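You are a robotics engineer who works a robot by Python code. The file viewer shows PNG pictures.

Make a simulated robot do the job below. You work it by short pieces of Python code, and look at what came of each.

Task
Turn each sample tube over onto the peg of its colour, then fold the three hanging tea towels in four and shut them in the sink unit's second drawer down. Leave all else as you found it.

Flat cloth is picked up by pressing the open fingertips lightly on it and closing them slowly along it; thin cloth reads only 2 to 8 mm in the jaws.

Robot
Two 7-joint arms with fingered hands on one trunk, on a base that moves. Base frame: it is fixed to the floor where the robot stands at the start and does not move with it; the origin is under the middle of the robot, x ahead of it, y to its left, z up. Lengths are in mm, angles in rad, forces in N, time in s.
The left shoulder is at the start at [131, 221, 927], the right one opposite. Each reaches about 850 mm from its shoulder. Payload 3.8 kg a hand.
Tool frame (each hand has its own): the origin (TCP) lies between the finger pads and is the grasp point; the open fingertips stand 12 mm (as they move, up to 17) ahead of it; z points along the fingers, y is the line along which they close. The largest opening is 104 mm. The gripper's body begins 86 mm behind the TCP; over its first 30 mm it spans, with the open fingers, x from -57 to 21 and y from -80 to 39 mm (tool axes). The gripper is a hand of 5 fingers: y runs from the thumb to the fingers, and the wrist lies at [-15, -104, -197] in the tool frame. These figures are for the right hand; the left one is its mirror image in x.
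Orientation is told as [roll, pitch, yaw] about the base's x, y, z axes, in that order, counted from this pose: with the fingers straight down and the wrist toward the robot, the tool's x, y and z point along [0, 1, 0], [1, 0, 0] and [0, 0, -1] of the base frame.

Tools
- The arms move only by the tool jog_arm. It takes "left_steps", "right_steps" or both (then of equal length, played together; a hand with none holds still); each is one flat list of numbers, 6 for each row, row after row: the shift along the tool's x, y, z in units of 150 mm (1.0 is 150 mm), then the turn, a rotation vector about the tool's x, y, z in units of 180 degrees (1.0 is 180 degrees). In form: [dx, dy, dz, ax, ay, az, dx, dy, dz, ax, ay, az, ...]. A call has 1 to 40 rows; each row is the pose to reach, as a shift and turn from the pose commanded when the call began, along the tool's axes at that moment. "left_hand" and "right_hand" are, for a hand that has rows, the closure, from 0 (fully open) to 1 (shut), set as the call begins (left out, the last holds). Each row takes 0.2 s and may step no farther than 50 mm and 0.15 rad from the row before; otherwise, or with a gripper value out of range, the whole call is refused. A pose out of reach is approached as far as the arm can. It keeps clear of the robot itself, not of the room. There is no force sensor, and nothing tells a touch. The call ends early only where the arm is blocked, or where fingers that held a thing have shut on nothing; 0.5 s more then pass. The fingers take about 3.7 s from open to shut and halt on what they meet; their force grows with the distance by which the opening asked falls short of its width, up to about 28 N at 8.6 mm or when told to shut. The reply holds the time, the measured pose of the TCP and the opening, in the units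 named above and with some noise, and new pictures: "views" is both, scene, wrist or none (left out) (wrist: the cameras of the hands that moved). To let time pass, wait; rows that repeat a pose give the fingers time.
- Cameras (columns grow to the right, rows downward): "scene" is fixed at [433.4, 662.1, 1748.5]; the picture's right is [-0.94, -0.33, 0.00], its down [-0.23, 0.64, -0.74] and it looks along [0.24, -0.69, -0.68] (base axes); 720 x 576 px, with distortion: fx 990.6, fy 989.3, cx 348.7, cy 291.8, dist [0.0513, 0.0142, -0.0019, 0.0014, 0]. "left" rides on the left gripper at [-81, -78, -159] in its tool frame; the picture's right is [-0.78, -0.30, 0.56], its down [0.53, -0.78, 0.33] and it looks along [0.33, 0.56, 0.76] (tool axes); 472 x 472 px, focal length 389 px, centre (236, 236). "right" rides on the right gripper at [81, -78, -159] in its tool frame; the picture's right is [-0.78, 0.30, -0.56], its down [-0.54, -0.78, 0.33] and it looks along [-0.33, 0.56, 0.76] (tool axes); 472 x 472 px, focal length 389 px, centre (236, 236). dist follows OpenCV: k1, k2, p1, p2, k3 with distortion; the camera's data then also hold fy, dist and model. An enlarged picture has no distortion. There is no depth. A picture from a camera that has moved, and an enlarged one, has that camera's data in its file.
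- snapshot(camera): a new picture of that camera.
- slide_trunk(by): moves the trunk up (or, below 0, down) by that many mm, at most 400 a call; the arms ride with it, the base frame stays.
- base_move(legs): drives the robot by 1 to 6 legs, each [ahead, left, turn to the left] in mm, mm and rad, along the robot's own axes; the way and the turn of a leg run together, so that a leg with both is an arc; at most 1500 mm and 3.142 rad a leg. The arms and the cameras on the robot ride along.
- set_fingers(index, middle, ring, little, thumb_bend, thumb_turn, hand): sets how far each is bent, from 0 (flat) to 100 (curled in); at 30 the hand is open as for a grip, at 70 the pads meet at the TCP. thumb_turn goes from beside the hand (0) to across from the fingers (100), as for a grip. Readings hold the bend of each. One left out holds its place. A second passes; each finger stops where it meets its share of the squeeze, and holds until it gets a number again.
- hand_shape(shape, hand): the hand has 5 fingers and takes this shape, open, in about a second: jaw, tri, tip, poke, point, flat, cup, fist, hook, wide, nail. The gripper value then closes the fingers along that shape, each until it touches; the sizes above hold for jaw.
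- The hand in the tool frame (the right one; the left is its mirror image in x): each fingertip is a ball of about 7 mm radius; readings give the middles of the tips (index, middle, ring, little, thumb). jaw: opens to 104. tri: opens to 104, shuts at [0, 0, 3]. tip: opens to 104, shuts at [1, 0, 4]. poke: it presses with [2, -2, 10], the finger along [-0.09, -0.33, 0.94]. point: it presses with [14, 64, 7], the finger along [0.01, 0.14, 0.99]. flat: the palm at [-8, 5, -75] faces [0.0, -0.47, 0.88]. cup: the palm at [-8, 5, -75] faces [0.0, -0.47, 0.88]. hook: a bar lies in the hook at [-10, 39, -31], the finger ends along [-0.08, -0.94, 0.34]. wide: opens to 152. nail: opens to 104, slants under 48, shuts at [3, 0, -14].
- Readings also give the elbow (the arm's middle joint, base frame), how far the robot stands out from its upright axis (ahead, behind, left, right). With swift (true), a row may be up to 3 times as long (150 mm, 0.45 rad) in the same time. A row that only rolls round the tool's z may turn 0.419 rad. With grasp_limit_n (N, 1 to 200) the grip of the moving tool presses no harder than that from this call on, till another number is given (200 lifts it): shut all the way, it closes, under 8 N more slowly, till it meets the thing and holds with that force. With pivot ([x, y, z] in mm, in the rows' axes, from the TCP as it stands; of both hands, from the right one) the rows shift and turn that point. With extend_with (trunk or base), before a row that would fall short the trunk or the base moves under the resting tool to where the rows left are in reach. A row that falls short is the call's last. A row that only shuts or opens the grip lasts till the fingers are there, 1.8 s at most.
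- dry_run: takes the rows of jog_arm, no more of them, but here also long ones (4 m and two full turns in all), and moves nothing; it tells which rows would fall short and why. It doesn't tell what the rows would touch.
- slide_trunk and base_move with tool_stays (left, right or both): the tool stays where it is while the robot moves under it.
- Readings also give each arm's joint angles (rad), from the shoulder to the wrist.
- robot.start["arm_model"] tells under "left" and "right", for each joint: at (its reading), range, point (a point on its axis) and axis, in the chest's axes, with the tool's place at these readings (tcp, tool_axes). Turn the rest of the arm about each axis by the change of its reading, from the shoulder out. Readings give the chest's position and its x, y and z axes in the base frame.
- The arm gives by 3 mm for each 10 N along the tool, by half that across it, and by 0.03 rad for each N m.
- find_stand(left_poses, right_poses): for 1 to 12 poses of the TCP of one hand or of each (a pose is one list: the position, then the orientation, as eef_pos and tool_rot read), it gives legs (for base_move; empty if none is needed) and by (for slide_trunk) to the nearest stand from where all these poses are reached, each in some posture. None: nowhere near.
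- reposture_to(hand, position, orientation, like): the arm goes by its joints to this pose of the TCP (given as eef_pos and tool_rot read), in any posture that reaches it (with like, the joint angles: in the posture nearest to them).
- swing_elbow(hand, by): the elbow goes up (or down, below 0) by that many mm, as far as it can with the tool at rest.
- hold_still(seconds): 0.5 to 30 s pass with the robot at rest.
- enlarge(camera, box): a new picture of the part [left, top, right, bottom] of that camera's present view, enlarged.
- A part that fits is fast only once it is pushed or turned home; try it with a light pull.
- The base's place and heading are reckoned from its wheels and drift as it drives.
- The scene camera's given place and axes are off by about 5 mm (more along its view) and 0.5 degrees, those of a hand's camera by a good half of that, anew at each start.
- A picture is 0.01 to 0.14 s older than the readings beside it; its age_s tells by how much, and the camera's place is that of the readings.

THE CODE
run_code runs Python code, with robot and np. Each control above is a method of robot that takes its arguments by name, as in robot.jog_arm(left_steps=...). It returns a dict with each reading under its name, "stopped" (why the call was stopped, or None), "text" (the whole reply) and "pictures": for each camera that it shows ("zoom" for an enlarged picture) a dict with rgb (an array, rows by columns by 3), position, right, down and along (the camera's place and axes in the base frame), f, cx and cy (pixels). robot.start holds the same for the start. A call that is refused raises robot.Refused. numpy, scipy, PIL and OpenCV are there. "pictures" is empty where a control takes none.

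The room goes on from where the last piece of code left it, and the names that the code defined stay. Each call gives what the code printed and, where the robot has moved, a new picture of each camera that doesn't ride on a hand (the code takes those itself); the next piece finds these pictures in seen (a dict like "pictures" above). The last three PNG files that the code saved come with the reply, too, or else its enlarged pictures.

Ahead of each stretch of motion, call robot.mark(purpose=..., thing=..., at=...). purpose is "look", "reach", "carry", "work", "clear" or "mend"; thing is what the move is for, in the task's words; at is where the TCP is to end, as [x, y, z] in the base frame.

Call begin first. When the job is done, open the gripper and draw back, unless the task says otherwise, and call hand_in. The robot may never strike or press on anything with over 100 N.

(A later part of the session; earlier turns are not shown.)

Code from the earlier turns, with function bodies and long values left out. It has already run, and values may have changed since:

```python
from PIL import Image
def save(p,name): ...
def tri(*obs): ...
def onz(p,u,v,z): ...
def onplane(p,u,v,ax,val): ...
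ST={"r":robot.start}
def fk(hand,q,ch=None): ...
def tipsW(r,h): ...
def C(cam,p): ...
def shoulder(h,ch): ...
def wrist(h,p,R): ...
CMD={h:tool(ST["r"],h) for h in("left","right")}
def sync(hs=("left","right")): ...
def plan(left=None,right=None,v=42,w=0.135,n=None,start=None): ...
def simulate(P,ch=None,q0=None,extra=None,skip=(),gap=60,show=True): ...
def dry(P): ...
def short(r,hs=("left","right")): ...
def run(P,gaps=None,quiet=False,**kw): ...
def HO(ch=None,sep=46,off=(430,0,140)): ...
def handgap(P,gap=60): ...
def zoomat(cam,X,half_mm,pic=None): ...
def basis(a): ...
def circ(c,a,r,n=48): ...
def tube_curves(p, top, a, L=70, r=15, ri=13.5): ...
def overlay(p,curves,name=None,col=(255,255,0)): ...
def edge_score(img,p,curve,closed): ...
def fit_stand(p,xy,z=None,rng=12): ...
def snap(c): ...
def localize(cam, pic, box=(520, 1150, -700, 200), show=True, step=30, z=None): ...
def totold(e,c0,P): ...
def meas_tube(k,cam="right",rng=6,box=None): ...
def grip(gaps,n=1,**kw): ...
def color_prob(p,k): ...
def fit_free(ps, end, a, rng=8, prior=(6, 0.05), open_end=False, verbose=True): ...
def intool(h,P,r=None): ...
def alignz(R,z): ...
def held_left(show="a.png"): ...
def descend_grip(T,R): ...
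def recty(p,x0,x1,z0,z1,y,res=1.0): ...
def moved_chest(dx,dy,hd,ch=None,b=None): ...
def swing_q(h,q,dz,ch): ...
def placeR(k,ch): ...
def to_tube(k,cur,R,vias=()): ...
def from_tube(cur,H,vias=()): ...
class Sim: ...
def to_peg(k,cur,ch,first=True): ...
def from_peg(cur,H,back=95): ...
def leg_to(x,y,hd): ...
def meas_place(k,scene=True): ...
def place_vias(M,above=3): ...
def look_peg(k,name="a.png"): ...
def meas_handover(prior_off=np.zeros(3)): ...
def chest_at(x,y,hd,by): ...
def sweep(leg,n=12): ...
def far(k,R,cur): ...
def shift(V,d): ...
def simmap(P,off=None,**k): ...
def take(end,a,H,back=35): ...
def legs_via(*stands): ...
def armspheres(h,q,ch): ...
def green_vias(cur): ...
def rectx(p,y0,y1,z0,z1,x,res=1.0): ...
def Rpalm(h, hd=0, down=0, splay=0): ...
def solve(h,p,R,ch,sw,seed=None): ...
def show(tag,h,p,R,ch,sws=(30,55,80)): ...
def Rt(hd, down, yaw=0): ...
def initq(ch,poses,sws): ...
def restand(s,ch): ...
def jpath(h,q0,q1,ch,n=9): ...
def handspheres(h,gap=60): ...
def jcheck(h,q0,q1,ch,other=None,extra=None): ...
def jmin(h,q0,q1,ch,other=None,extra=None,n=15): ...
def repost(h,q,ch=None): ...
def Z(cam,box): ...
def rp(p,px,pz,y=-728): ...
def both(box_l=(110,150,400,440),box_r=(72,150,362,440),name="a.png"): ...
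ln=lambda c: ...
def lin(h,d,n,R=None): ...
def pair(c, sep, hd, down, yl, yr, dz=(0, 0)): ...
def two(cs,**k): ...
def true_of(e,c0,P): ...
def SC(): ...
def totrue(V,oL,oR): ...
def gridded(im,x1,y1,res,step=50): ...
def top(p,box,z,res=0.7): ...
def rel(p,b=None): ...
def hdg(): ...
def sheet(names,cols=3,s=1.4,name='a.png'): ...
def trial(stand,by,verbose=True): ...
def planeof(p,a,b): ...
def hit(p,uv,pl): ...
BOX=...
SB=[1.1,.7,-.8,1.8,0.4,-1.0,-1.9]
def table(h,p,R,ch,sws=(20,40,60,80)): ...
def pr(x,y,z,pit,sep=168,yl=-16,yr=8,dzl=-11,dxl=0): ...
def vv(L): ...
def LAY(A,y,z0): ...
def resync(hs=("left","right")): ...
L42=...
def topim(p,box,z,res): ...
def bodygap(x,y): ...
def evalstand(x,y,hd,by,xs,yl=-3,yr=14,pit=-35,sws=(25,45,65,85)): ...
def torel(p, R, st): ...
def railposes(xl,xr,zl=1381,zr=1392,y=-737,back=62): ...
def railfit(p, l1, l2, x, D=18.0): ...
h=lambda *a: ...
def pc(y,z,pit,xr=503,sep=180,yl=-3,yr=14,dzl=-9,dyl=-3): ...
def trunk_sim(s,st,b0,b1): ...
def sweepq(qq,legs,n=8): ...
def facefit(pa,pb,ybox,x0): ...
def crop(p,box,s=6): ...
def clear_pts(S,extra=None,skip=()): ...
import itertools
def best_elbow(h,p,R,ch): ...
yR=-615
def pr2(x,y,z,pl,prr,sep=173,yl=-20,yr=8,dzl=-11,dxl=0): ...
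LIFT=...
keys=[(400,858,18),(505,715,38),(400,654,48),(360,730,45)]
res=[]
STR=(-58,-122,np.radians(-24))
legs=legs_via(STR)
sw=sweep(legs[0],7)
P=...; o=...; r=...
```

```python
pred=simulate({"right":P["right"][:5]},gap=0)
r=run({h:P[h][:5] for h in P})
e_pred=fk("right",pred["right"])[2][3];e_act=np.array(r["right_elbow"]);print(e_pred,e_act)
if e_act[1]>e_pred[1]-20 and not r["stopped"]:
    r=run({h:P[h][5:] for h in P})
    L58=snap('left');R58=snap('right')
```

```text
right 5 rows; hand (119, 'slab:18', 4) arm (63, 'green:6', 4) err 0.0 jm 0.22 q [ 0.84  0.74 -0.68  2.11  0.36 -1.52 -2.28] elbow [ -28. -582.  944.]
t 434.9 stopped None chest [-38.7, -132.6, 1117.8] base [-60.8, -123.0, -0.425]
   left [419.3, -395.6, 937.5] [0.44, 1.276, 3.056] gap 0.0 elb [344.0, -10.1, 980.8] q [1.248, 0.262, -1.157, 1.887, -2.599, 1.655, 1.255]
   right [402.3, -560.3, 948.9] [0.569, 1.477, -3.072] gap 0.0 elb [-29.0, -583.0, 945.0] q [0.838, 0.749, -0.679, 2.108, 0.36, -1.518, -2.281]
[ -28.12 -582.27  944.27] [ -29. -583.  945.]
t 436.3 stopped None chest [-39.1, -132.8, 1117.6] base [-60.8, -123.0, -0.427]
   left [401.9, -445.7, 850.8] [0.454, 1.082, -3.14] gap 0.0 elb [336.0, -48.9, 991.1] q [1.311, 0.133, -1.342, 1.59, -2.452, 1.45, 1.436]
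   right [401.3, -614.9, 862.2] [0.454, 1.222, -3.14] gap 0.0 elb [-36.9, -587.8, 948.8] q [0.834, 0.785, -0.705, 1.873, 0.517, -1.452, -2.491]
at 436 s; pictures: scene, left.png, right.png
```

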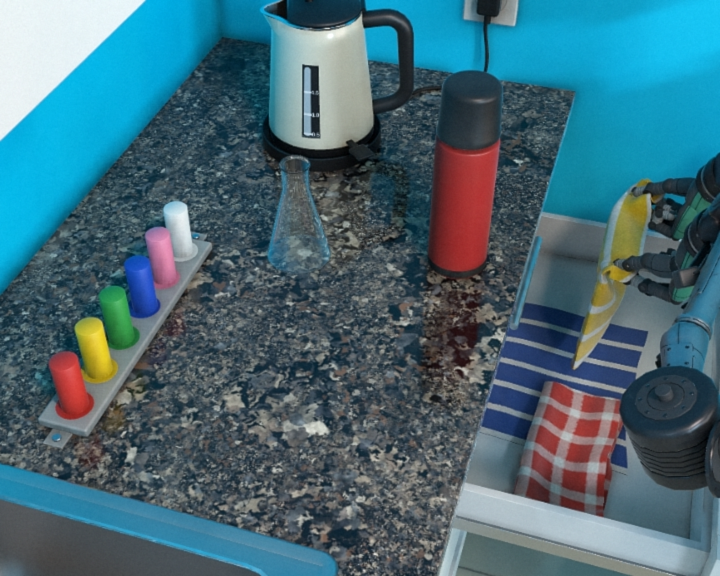

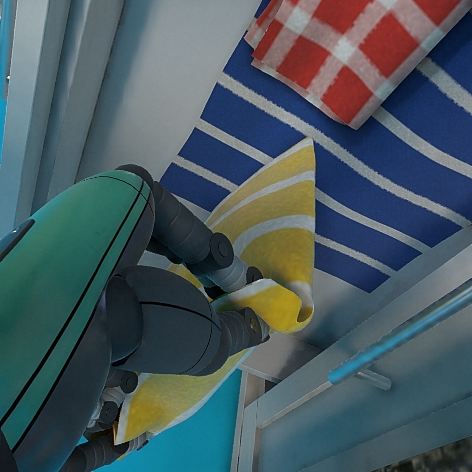

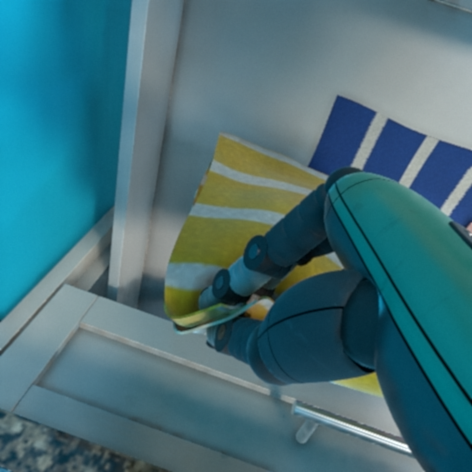

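```python
Lc=C('left',L58);Rc=C('right',R58);S58=SC()
bx=(260,580,-760,-340)
Image.fromarray(np.hstack([topim(Lc,bx,620,0.5),topim(Rc,bx,630,0.5)])).save('a.png')
print('fold bottom',tri((Lc,311,138),(S58,574,369)),[onz(Lc,311,138,z).round() for z in (650,660)])
print('hem bottom',[onz(Rc,221,133,z).round() for z in (665,675,685)])
print('blue corner right',onz(Rc,338,95,630),'scene',onz(S58,647,331,623),tri((Rc,338,95),(S58,647,331)))
print('red corners',onz(Lc,357,129,628),onz(Lc,252,63,622))
print('handle end',tri((Lc,331,378),(C('left',L42),245,470)) ,onplane(Lc,331,378,2,803),onplane(Rc,295,407,2,814))
```

```text
fold bottom (array([ 451.92, -455.62,  618.78]), [6.1, 6.1]) [array([ 437., -439.,  650.]), array([ 434., -435.,  660.])]
hem bottom [array([ 396., -675.,  665.]), array([ 392., -674.,  675.]), array([ 388., -672.,  685.])]
blue corner right [ 341.49 -588.12  630.  ] scene [ 360.9  -578.46  623.  ] (array([ 353.19, -588.12,  611.16]), [7.4, 7.4])
red corners [ 473.7  -419.43  628.  ] [ 362.39 -418.62  622.  ]
handle end (array([  892.6 , -1020.24,   441.71]), [18.1, 18.1]) [ 524.78 -541.12  803.  ] [ 525.66 -542.2   814.  ]
at 437 s; pictures: a.png
```

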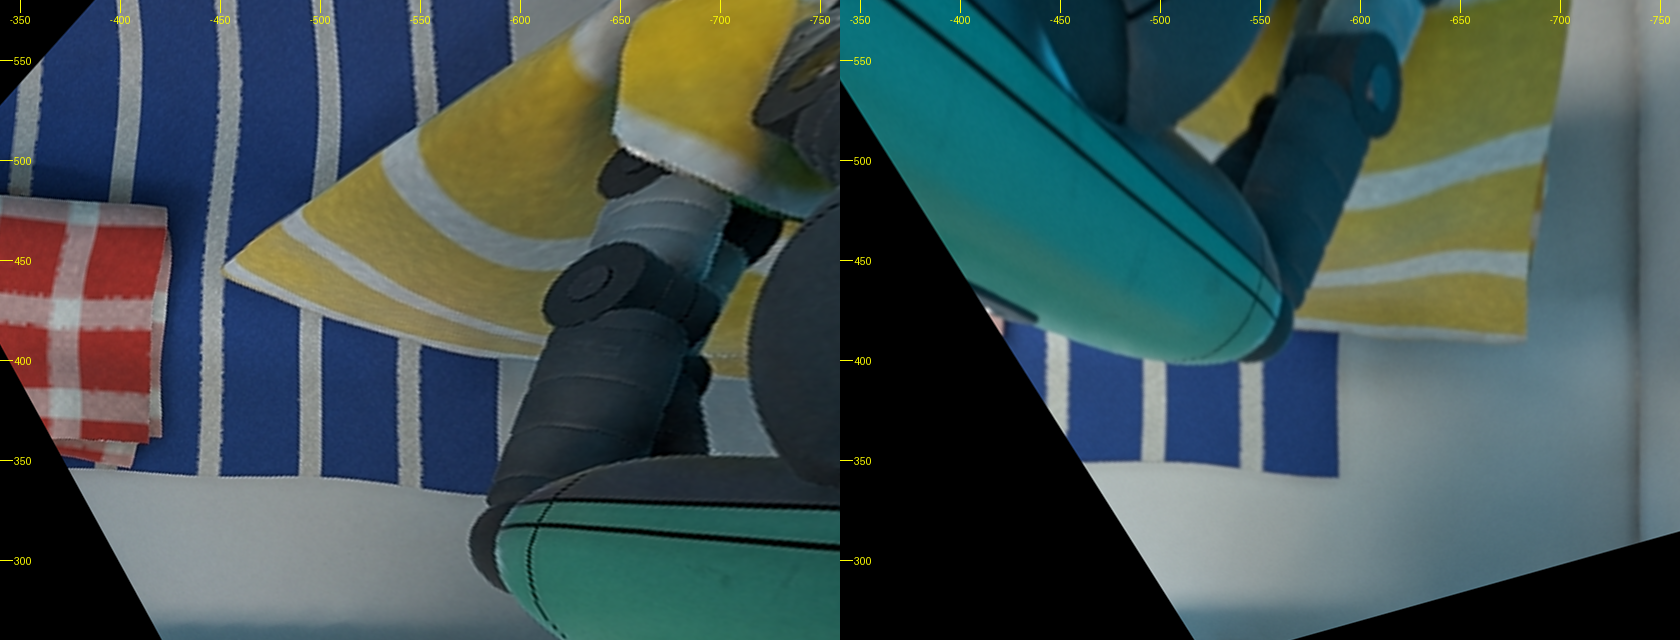

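```python
BOX0=dict(BOX)
for k_ in ("h1","cab","slab","dfront","dfwall","dhandle"): b=list(BOX0[k_]);b[0]-=17;b[1]-=17;BOX[k_]=tuple(b)
def pp(r_,l_,pr_,pl_,yl=-24,yr=-24): return (np.array(l_,float),Rt(0,pl_,yl)),(np.array(r_,float),Rt(0,pr_,yr))
V=[pp((368,-626,826),(346,-457,827),24,30),pp((390,-626,790),(378,-457,787),28,32),pp((474,-626,712),(486,-457,703),38,38)]
V2=[pp((442,-626,696),(448,-457,686),45,45),pp((408,-626,668),(408,-457,657),50,50)]
P1=plan(v=24,**vv(V));P2=plan(v=22,start={h:P1[h][-1] for h in P1},**vv(V2))
P={h:P1[h]+P2[h] for h in P1};simulate(P,gap=0);simulate(P1,gap=0);print(handgap(P,10));o=dry(P)
```

```text
left 18 rows; hand (17, 'dfloor:15', 17) arm (75, 'slab:13', 11) err 0.0 jm 0.37 q [ 1.1  -0.03 -1.31  0.96 -2.2   1.08  1.1 ] elbow [287. -80. 940.]
right 18 rows; hand (28, 'dfloor:18', 17) arm (51, 'green:6', 2) err 0.0 jm 0.22 q [ 0.97  0.43 -0.93  1.1   0.51 -1.46 -2.79] elbow [  52. -527.  929.]
left 12 rows; hand (41, 'h1:2', 11) arm (75, 'slab:13', 11) err 0.0 jm 0.37 q [ 1.21 -0.02 -1.33  0.91 -2.29  1.05  1.08] elbow [304. -83. 965.]
right 12 rows; hand (58, 'cab:28', 11) arm (51, 'green:6', 2) err 0.0 jm 0.24 q [ 1.04  0.37 -0.89  1.04  0.48 -1.32 -2.76] elbow [  75. -520.  941.]
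(44, 0)
DRY: every row is in reach
at 437 s; pictures: scene
```

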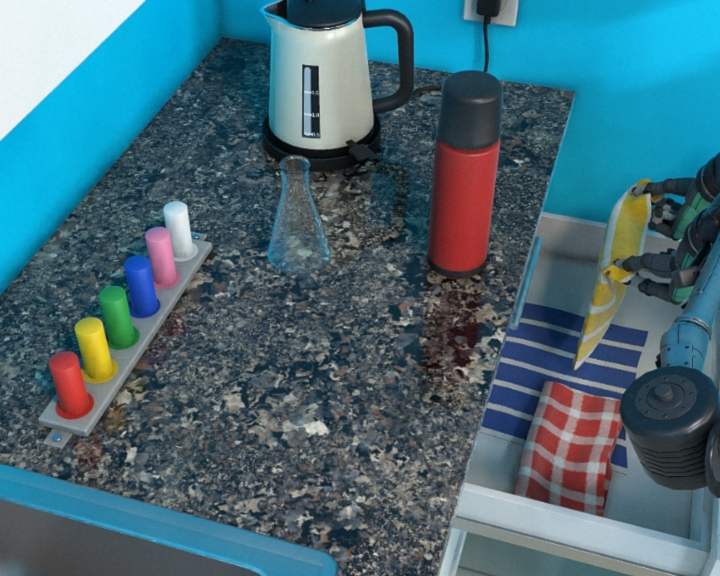

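```python
robot.mark(purpose="work",thing="yellow tea towel, second fold",at=[395.,-626.,654.])
r=run(P)
L59=snap('left');R59=snap('right');Lc=C('left',L59);Rc=C('right',R59);S59=SC()
bx=(290,550,-720,-380)
Image.fromarray(np.hstack([topim(Lc,bx,621,0.5),topim(Rc,bx,631,0.5)])).save('a.png');print(tipsW(r,'left')[[0,1,4]],tipsW(r,'right')[[0,1,4]])
```

```text
t 440.7 stopped None chest [-39.0, -132.8, 1117.6] base [-60.8, -123.0, -0.427]
   left [407.9, -457.3, 657.3] [0.417, 0.698, -3.14] gap 0.0 elb [287.1, -80.0, 939.9] q [1.101, -0.033, -1.309, 0.958, -2.203, 1.08, 1.112]
   right [407.3, -626.4, 668.2] [0.422, 0.698, 3.139] gap 0.0 elb [52.1, -529.1, 930.1] q [0.974, 0.436, -0.939, 1.105, 0.52, -1.464, -2.773]
[[ 412.02 -450.62  652.06]
 [ 406.69 -465.06  655.33]
 [ 416.92 -459.3   661.18]] [[ 405.65 -635.82  667.49]
 [ 408.06 -622.1   660.3 ]
 [ 417.06 -627.28  671.03]]
at 441 s; pictures: scene, left.png, right.png, a.png
```

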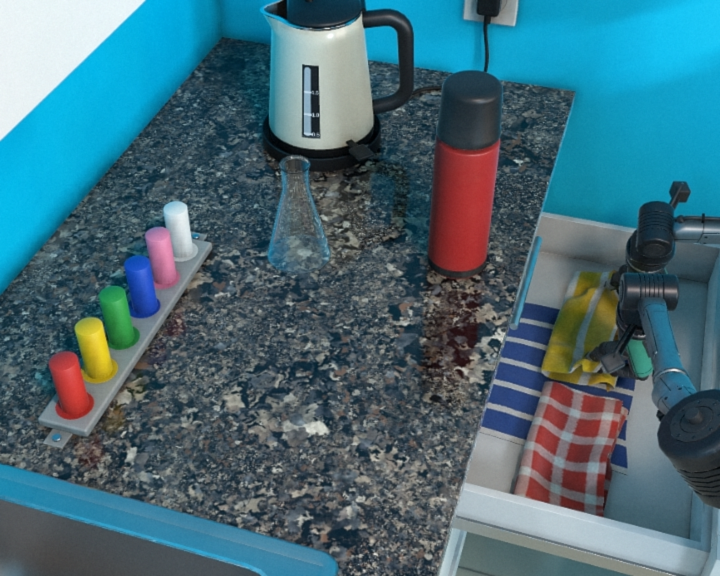

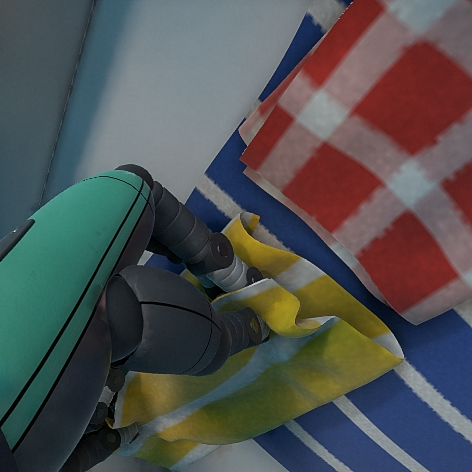

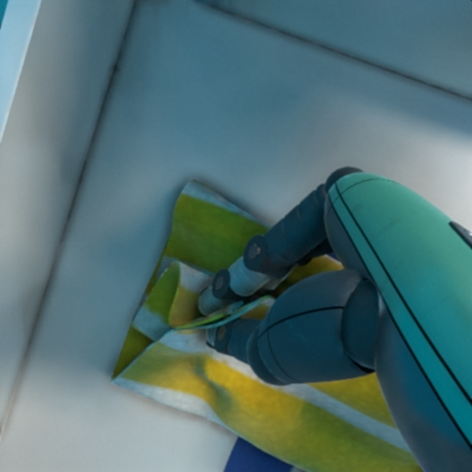

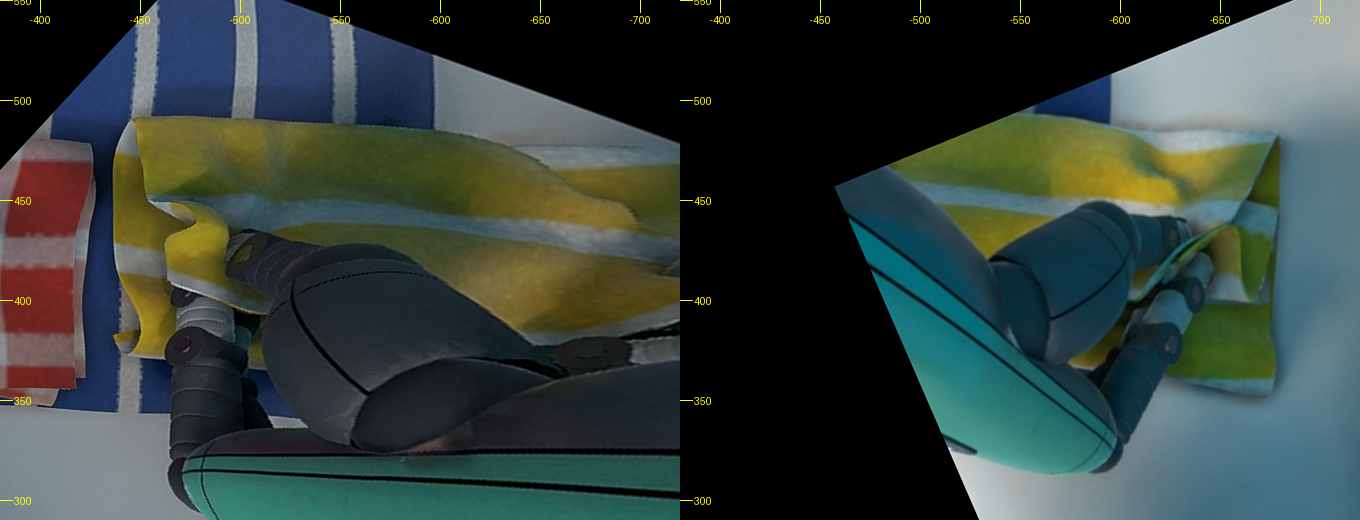

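```python
zl=Z('left',[190,180,330,320]);zr=Z('right',[100,160,330,400]);sheet([zl,zr],2,2,'a.png')
zs=Z('scene',[520,255,680,400]);save(zs,'b.png')
```

```text
at 441 s; pictures: a.png, b.png
```

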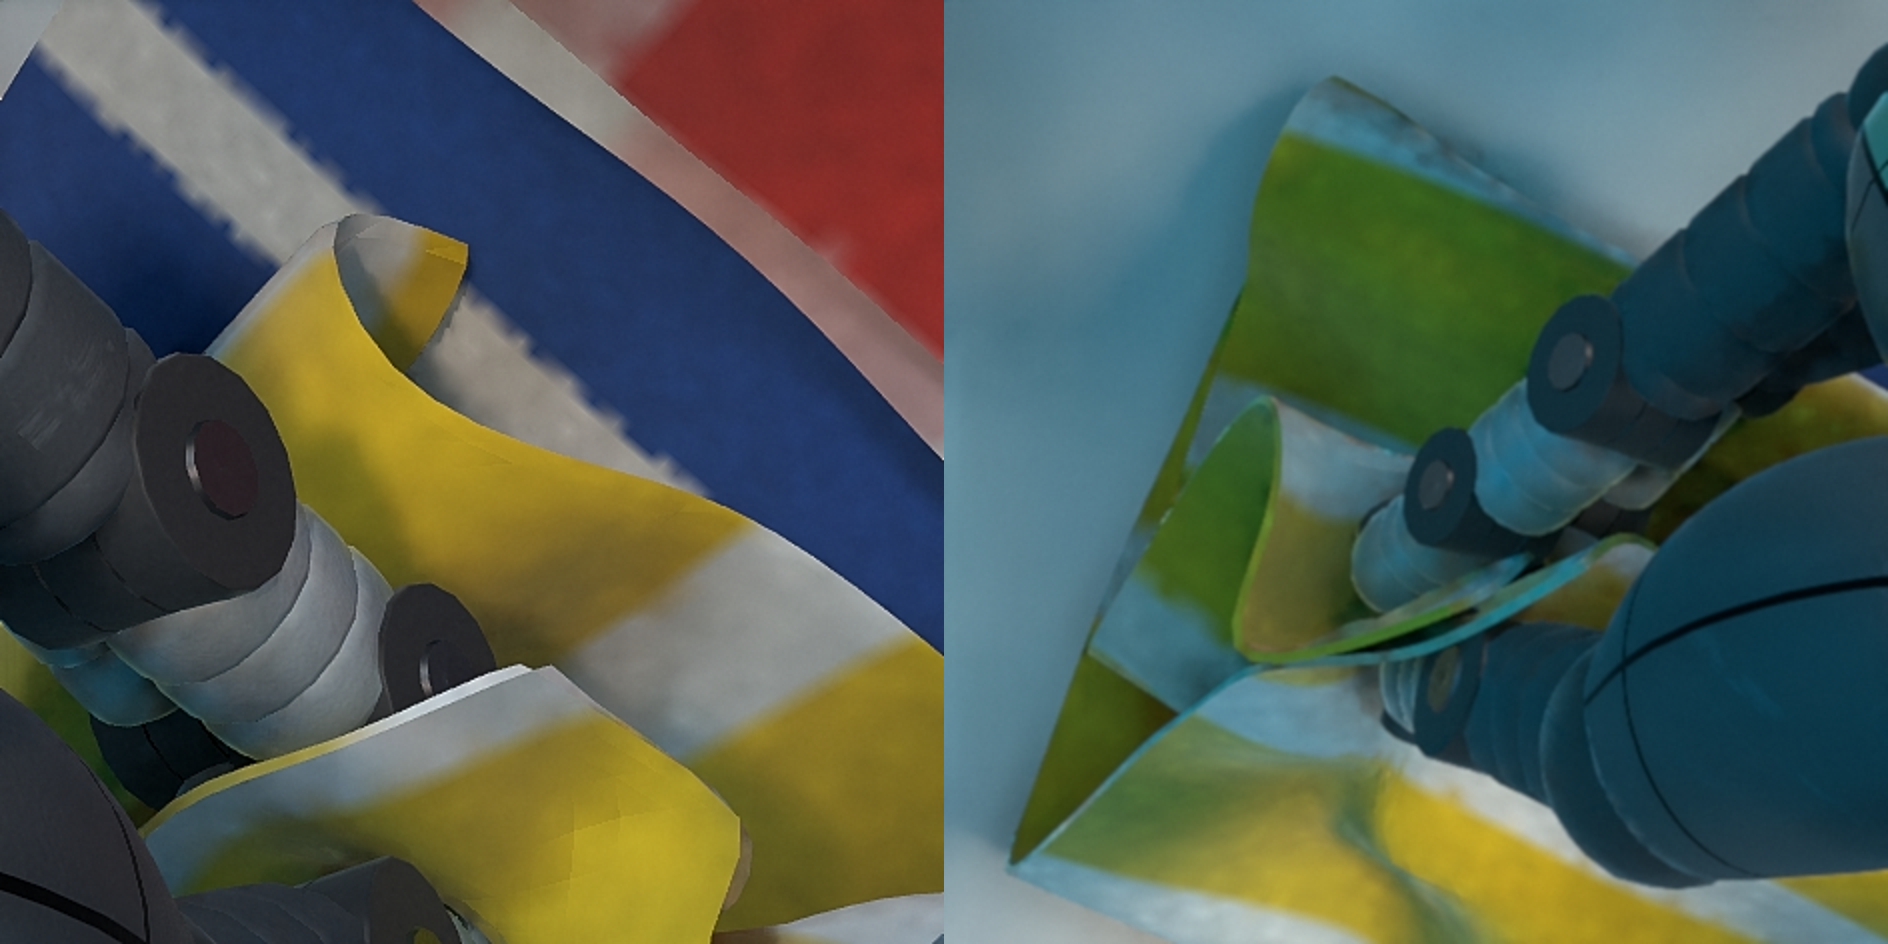

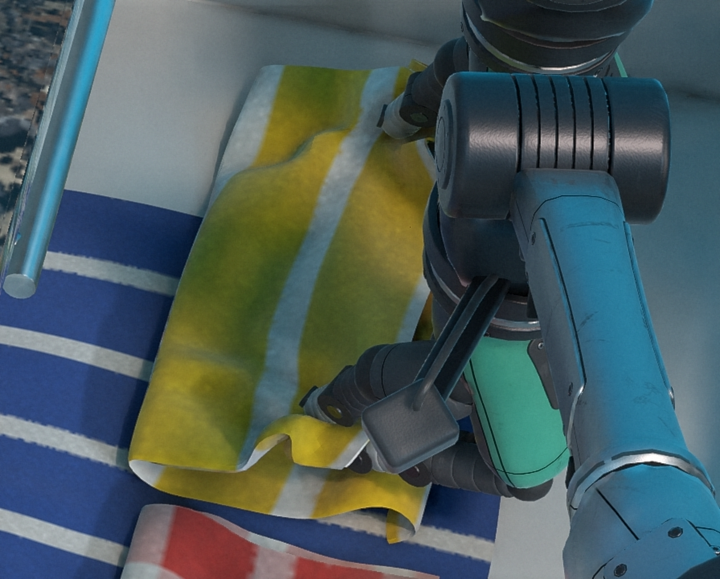

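```python
import inspect
print(short(ST["r"]) if callable(short) else None)
```

```text
t 440.7 stopped None chest [-39.0, -132.8, 1117.6] base [-60.8, -123.0, -0.427]
   left [407.9, -457.3, 657.3] [0.417, 0.698, -3.14] gap 0.0 elb [287.1, -80.0, 939.9] q [1.101, -0.033, -1.309, 0.958, -2.203, 1.08, 1.112]
   right [407.3, -626.4, 668.2] [0.422, 0.698, 3.139] gap 0.0 elb [52.1, -529.1, 930.1] q [0.974, 0.436, -0.939, 1.105, 0.52, -1.464, -2.773]
None
at 441 s; pictures: none, as the robot has not moved
```

```python
yL=snap("left");yR=snap("right");yS=snap("scene")
sheet([yL,yR],2,1.7,'a.png')
print(yS['rgb'].shape)
```

```text
(576, 720, 3)
at 441 s; pictures: right.png, scene.png, a.png
```

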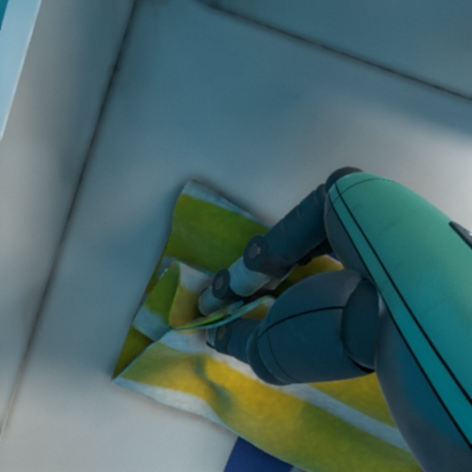

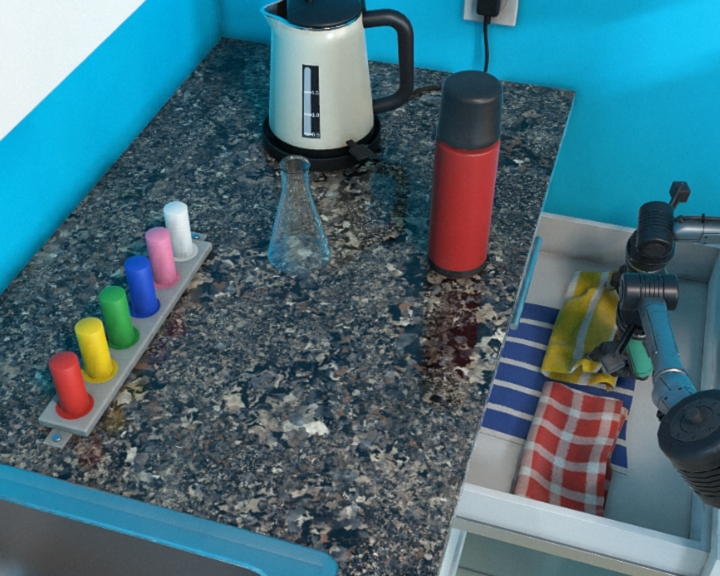

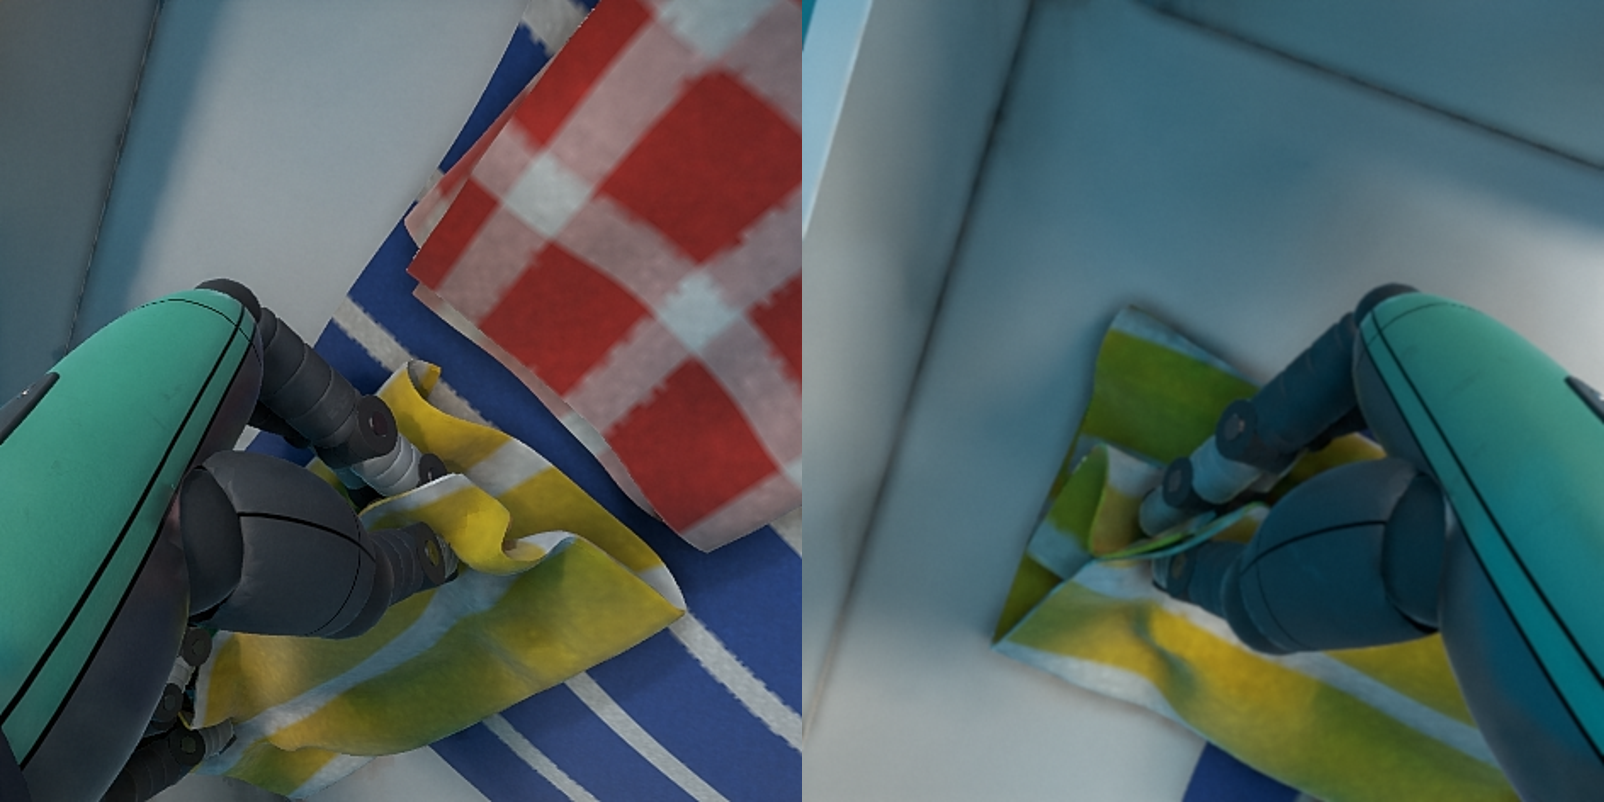

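```python
robot.mark(purpose="work",thing="yellow tea towel",at=[387,-631,655])
P=plan(left=[(np.array([393.,-456,645]),Rt(0,50,-24))],right=[(np.array([387.,-631,655]),Rt(0,50,-24))],v=9)
print(len(P['left']));dry(P)
r=run(P)
yL2=snap("left");yR2=snap("right")
sheet([yL2,yR2],2,1.7,'a.png')
print(np.round(tipsW(r,'left')),np.round(tipsW(r,'right')))
```

```text
4
DRY: every row is in reach
t 442.2 stopped None chest [-39.0, -132.8, 1117.6] base [-60.8, -123.0, -0.427]
   left [393.7, -456.0, 645.2] [0.417, 0.698, -3.14] gap 0.0 elb [282.2, -77.9, 933.0] q [1.075, -0.033, -1.328, 0.979, -2.229, 1.065, 1.143]
   right [386.7, -631.6, 655.6] [0.42, 0.698, 3.139] gap 0.0 elb [33.0, -537.1, 923.1] q [0.92, 0.494, -0.937, 1.175, 0.524, -1.449, -2.758]
[[ 398. -449.  640.]
 [ 392. -464.  643.]
 [ 353. -453.  702.]
 [ 348. -462.  709.]
 [ 403. -458.  649.]] [[ 385. -641.  655.]
 [ 387. -627.  648.]
 [ 358. -583.  698.]
 [ 359. -569.  696.]
 [ 396. -632.  658.]]
at 442 s; pictures: scene, left.png, right.png, a.png
```

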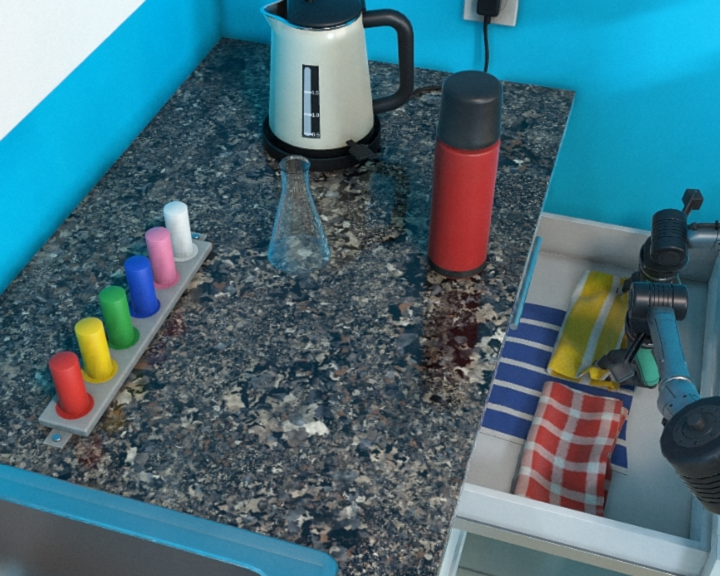

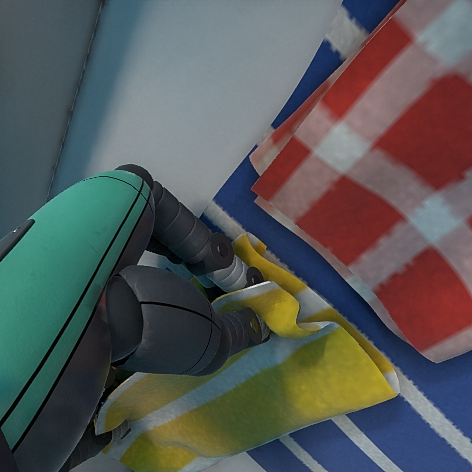

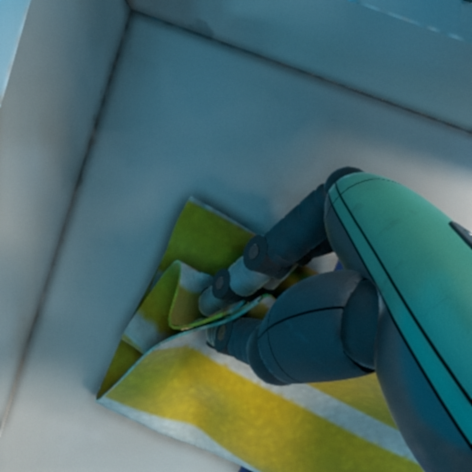

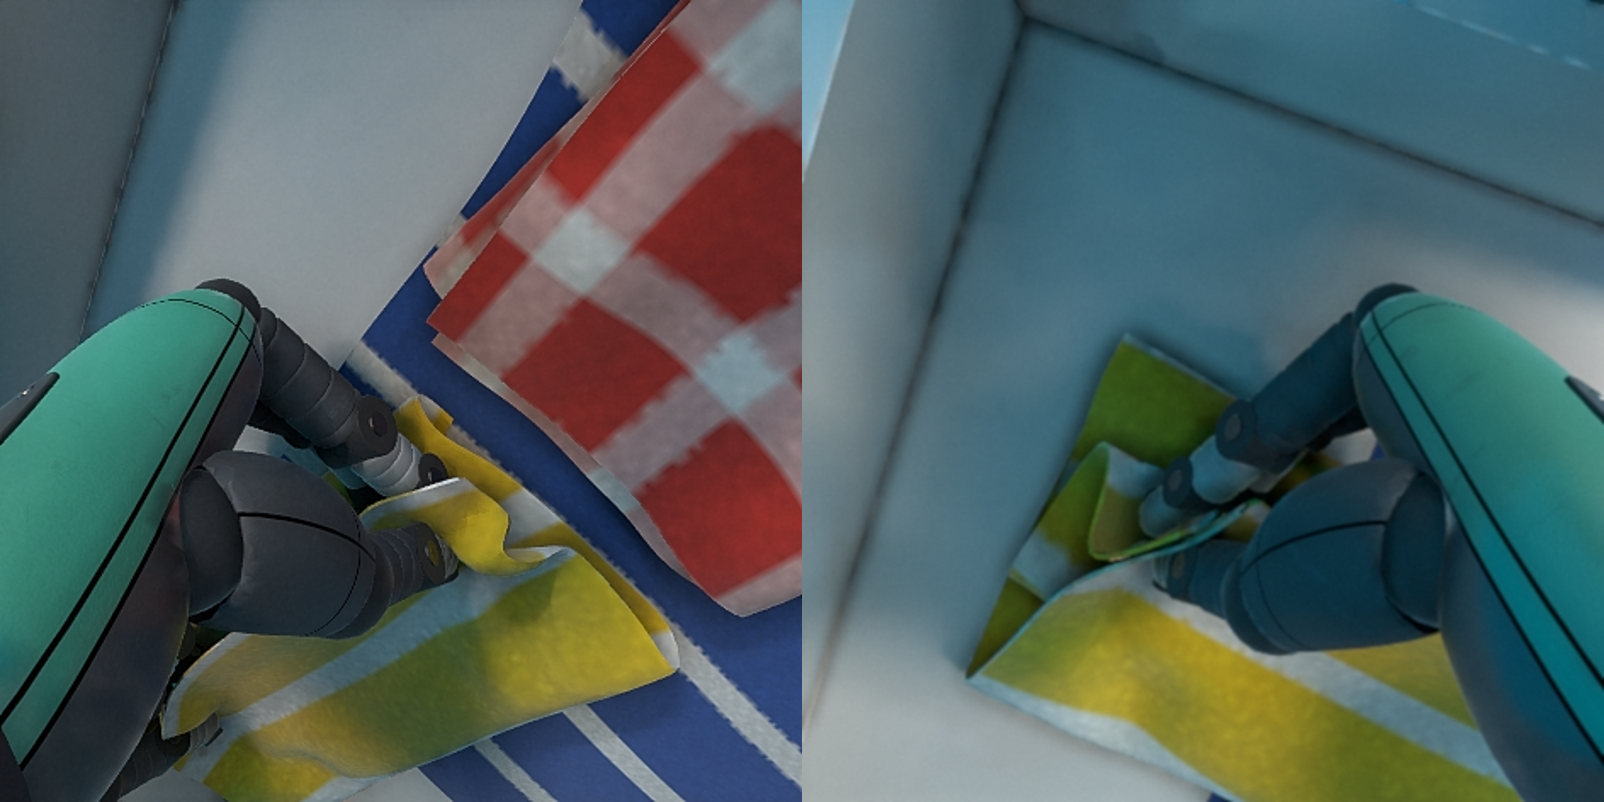

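```python
print("R corner",onz(yR,192,180,632).round(),onz(yR2,192,197,632).round())
print("R crease",onz(yR,113,378,634).round(),onz(yR2,98,399,634).round())
print("L front",onz(yL,243,212,630).round(),onz(yL2,243,234,630).round())
print("L crease",onz(yL,402,360,624).round(),onz(yL2,398,392,624).round())
a,b=both((200,190,440,430),(70,170,310,410))
```

```text
R corner [ 355. -672.  632.] [ 343. -672.  632.]
R crease [ 483. -677.  634.] [ 470. -684.  634.]
L front [ 377. -432.  630.] [ 371. -433.  630.]
L crease [ 490. -442.  624.] [ 483. -449.  624.]
at 442 s; pictures: a.png
```

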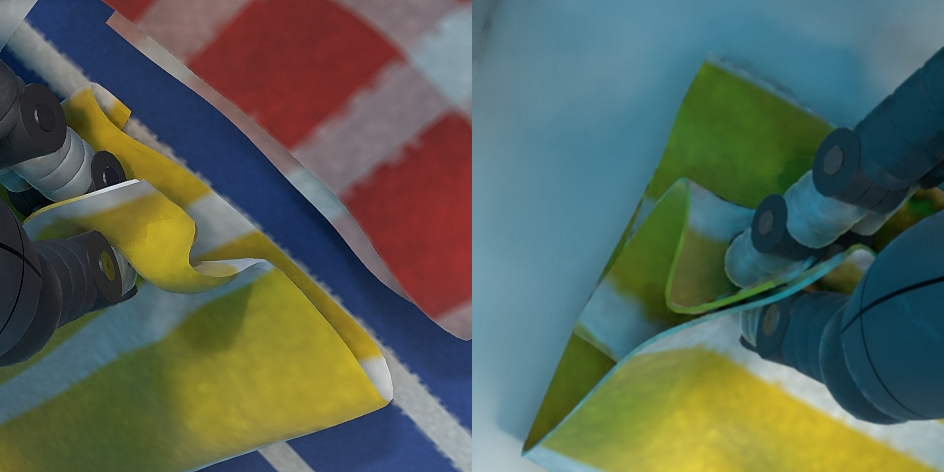

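```python
robot.mark(purpose="clear",thing="yellow tea towel",at=[346,-631,729])
P1={h:lin(h,[-1,0,4],5) for h in CMD}
e={h:P1[h][-1] for h in CMD}
P2=plan(left=[(e['left'][0]+[-36,0,14],e['left'][1]),(e['left'][0]+[-40,0,70],e['left'][1])],right=[(e['right'][0]+[-42,0,14],e['right'][1]),(e['right'][0]+[-46,0,70],e['right'][1])],v=14,start=e)
P={h:P1[h]+P2[h] for h in CMD}
simulate(P,gap=24);dry(P)
r=run(P,gaps={"left":24,"right":24})
yL3=snap("left");yR3=snap("right")
sheet([yL3,yR3],2,1.7,'a.png')
```

```text
left 14 rows; hand (-2, 'dfloor:15', 0) arm (120, 'dfront:13', 7) err 0.0 jm 0.37 q [ 1.12  0.05 -1.32  1.31 -2.26  1.26  1.34] elbow [300. -61. 942.]
right 14 rows; hand (8, 'dfloor:18', 0) arm (69, 'green:6', 13) err 0.0 jm 0.24 q [ 0.86  0.71 -0.86  1.58  0.61 -1.65 -2.71] elbow [ -19. -576.  939.]
DRY: every row is in reach
t 446.1 stopped None chest [-38.9, -132.8, 1118.1] base [-60.8, -123.0, -0.427]
   left [352.1, -456.1, 719.3] [0.417, 0.696, -3.14] gap 24.6 elb [300.1, -61.1, 942.8] q [1.117, 0.045, -1.319, 1.312, -2.258, 1.257, 1.349]
   right [339.3, -631.2, 729.6] [0.421, 0.7, -3.138] gap 24.6 elb [-20.0, -574.0, 937.0] q [0.845, 0.707, -0.843, 1.583, 0.599, -1.653, -2.714]
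at 446 s; pictures: scene, left.png, right.png, a.png
```

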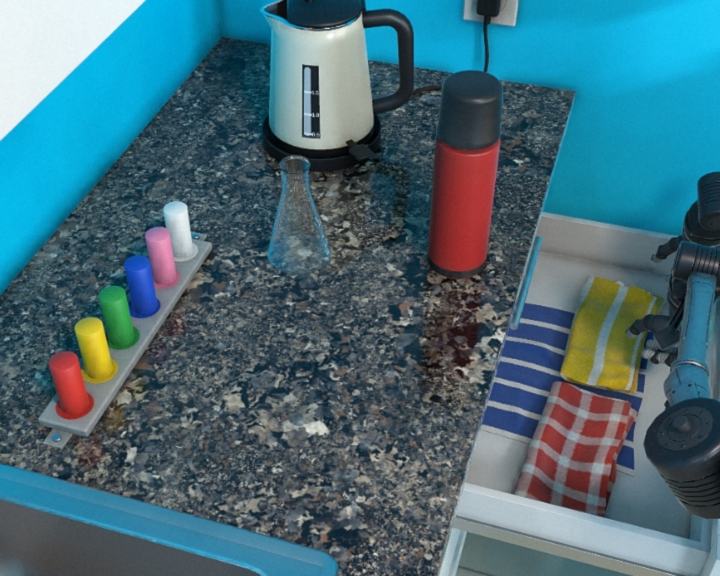

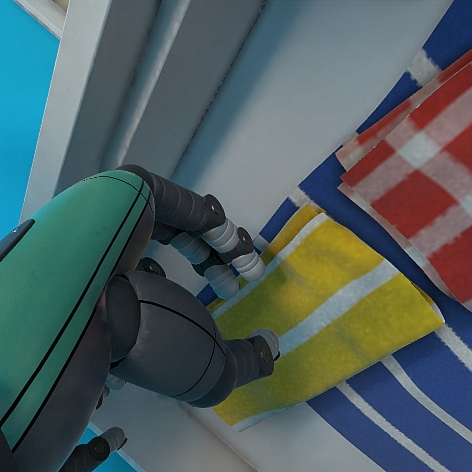

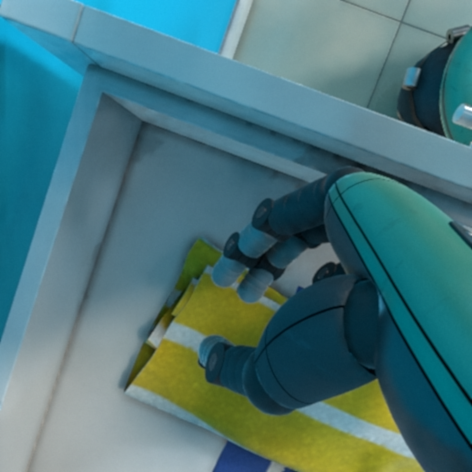

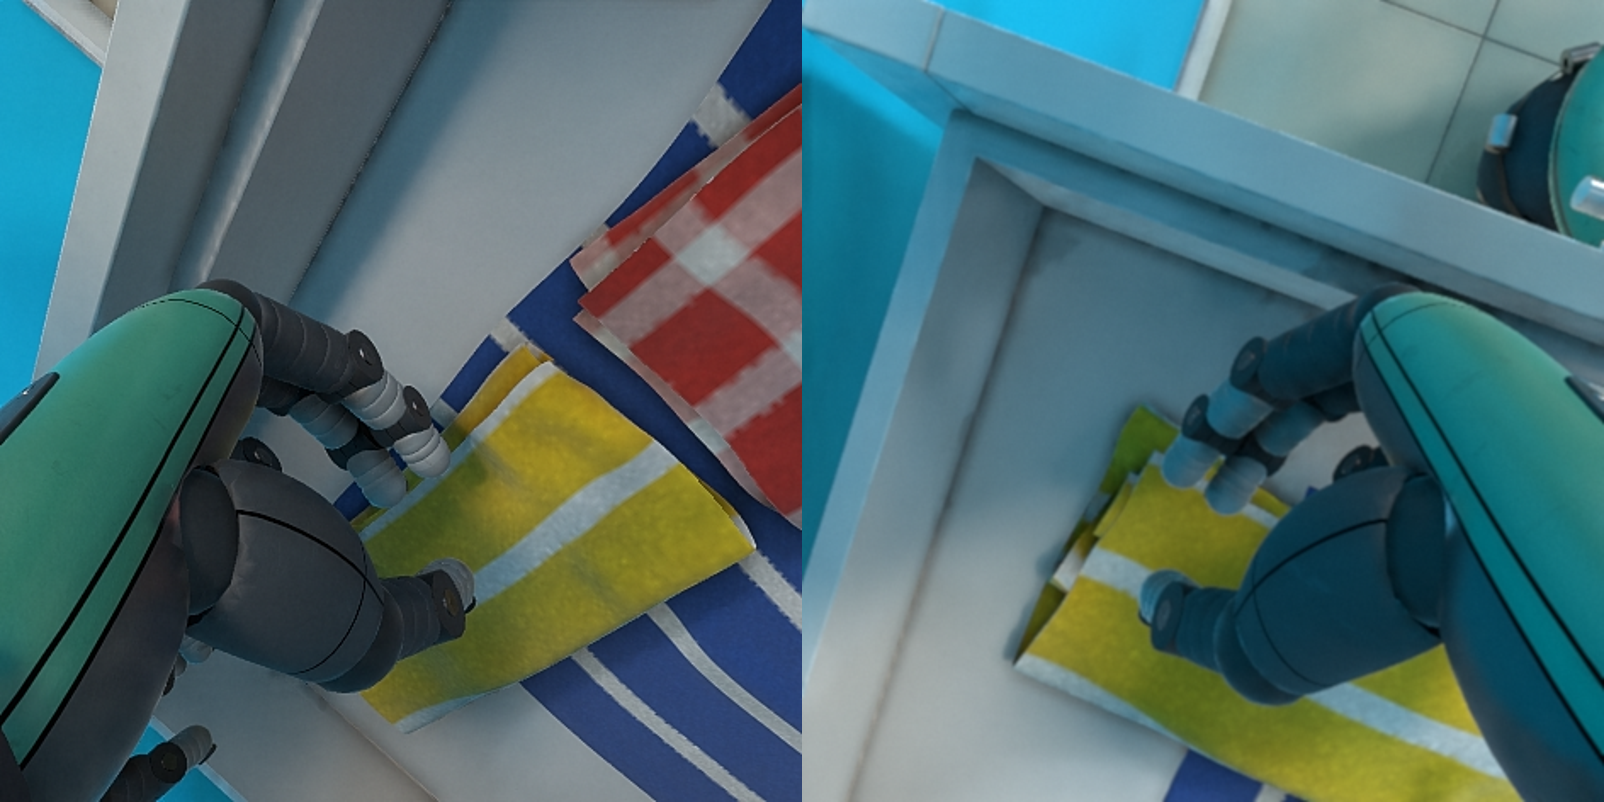

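```python
a=Z("right",[100,200,300,400]);b=Z("right",[330,0,472,142]);c=Z("scene",[480,240,700,460]);d=Z("left",[190,150,460,420])
sheet([a,b,c,d],2,1.5,'a.png')
for z in (0,100,200,300): print(z,onz(yR3,400,100,z).round(),onz(yR3,440,80,z).round(),onz(yR3,412,78,z).round())
print(onz(yR3,240,30,0).round())
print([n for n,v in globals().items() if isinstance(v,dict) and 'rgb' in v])
```

```text
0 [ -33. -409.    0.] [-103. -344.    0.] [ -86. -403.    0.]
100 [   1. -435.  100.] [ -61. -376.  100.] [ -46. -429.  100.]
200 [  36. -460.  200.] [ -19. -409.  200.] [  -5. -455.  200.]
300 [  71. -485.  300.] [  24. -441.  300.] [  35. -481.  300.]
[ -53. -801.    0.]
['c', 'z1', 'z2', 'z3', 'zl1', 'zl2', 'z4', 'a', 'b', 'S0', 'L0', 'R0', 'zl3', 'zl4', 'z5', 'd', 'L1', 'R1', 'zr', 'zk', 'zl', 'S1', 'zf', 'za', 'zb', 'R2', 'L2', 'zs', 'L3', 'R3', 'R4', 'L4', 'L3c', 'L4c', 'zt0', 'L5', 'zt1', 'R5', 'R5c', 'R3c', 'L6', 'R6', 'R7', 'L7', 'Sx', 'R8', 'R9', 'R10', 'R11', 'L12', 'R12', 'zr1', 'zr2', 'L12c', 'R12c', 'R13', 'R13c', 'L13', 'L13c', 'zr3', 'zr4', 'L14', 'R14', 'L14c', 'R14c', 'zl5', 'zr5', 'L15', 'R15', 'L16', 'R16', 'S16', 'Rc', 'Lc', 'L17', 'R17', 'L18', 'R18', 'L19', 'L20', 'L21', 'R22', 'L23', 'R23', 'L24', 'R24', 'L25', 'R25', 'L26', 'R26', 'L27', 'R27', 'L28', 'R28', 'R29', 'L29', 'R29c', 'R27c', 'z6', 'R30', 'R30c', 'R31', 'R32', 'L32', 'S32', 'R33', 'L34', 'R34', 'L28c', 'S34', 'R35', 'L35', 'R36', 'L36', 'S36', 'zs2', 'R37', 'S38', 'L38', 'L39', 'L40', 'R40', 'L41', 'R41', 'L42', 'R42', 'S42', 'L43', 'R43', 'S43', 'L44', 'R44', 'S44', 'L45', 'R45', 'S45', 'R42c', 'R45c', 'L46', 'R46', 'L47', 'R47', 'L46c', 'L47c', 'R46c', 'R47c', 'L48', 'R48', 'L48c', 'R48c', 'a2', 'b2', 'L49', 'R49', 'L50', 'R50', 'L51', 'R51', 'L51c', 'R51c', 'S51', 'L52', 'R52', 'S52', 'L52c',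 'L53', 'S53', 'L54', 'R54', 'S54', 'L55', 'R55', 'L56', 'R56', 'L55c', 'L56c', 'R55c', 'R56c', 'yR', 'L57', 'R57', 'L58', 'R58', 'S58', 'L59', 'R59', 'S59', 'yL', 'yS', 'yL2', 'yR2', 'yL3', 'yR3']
at 446 s; pictures: a.png
```

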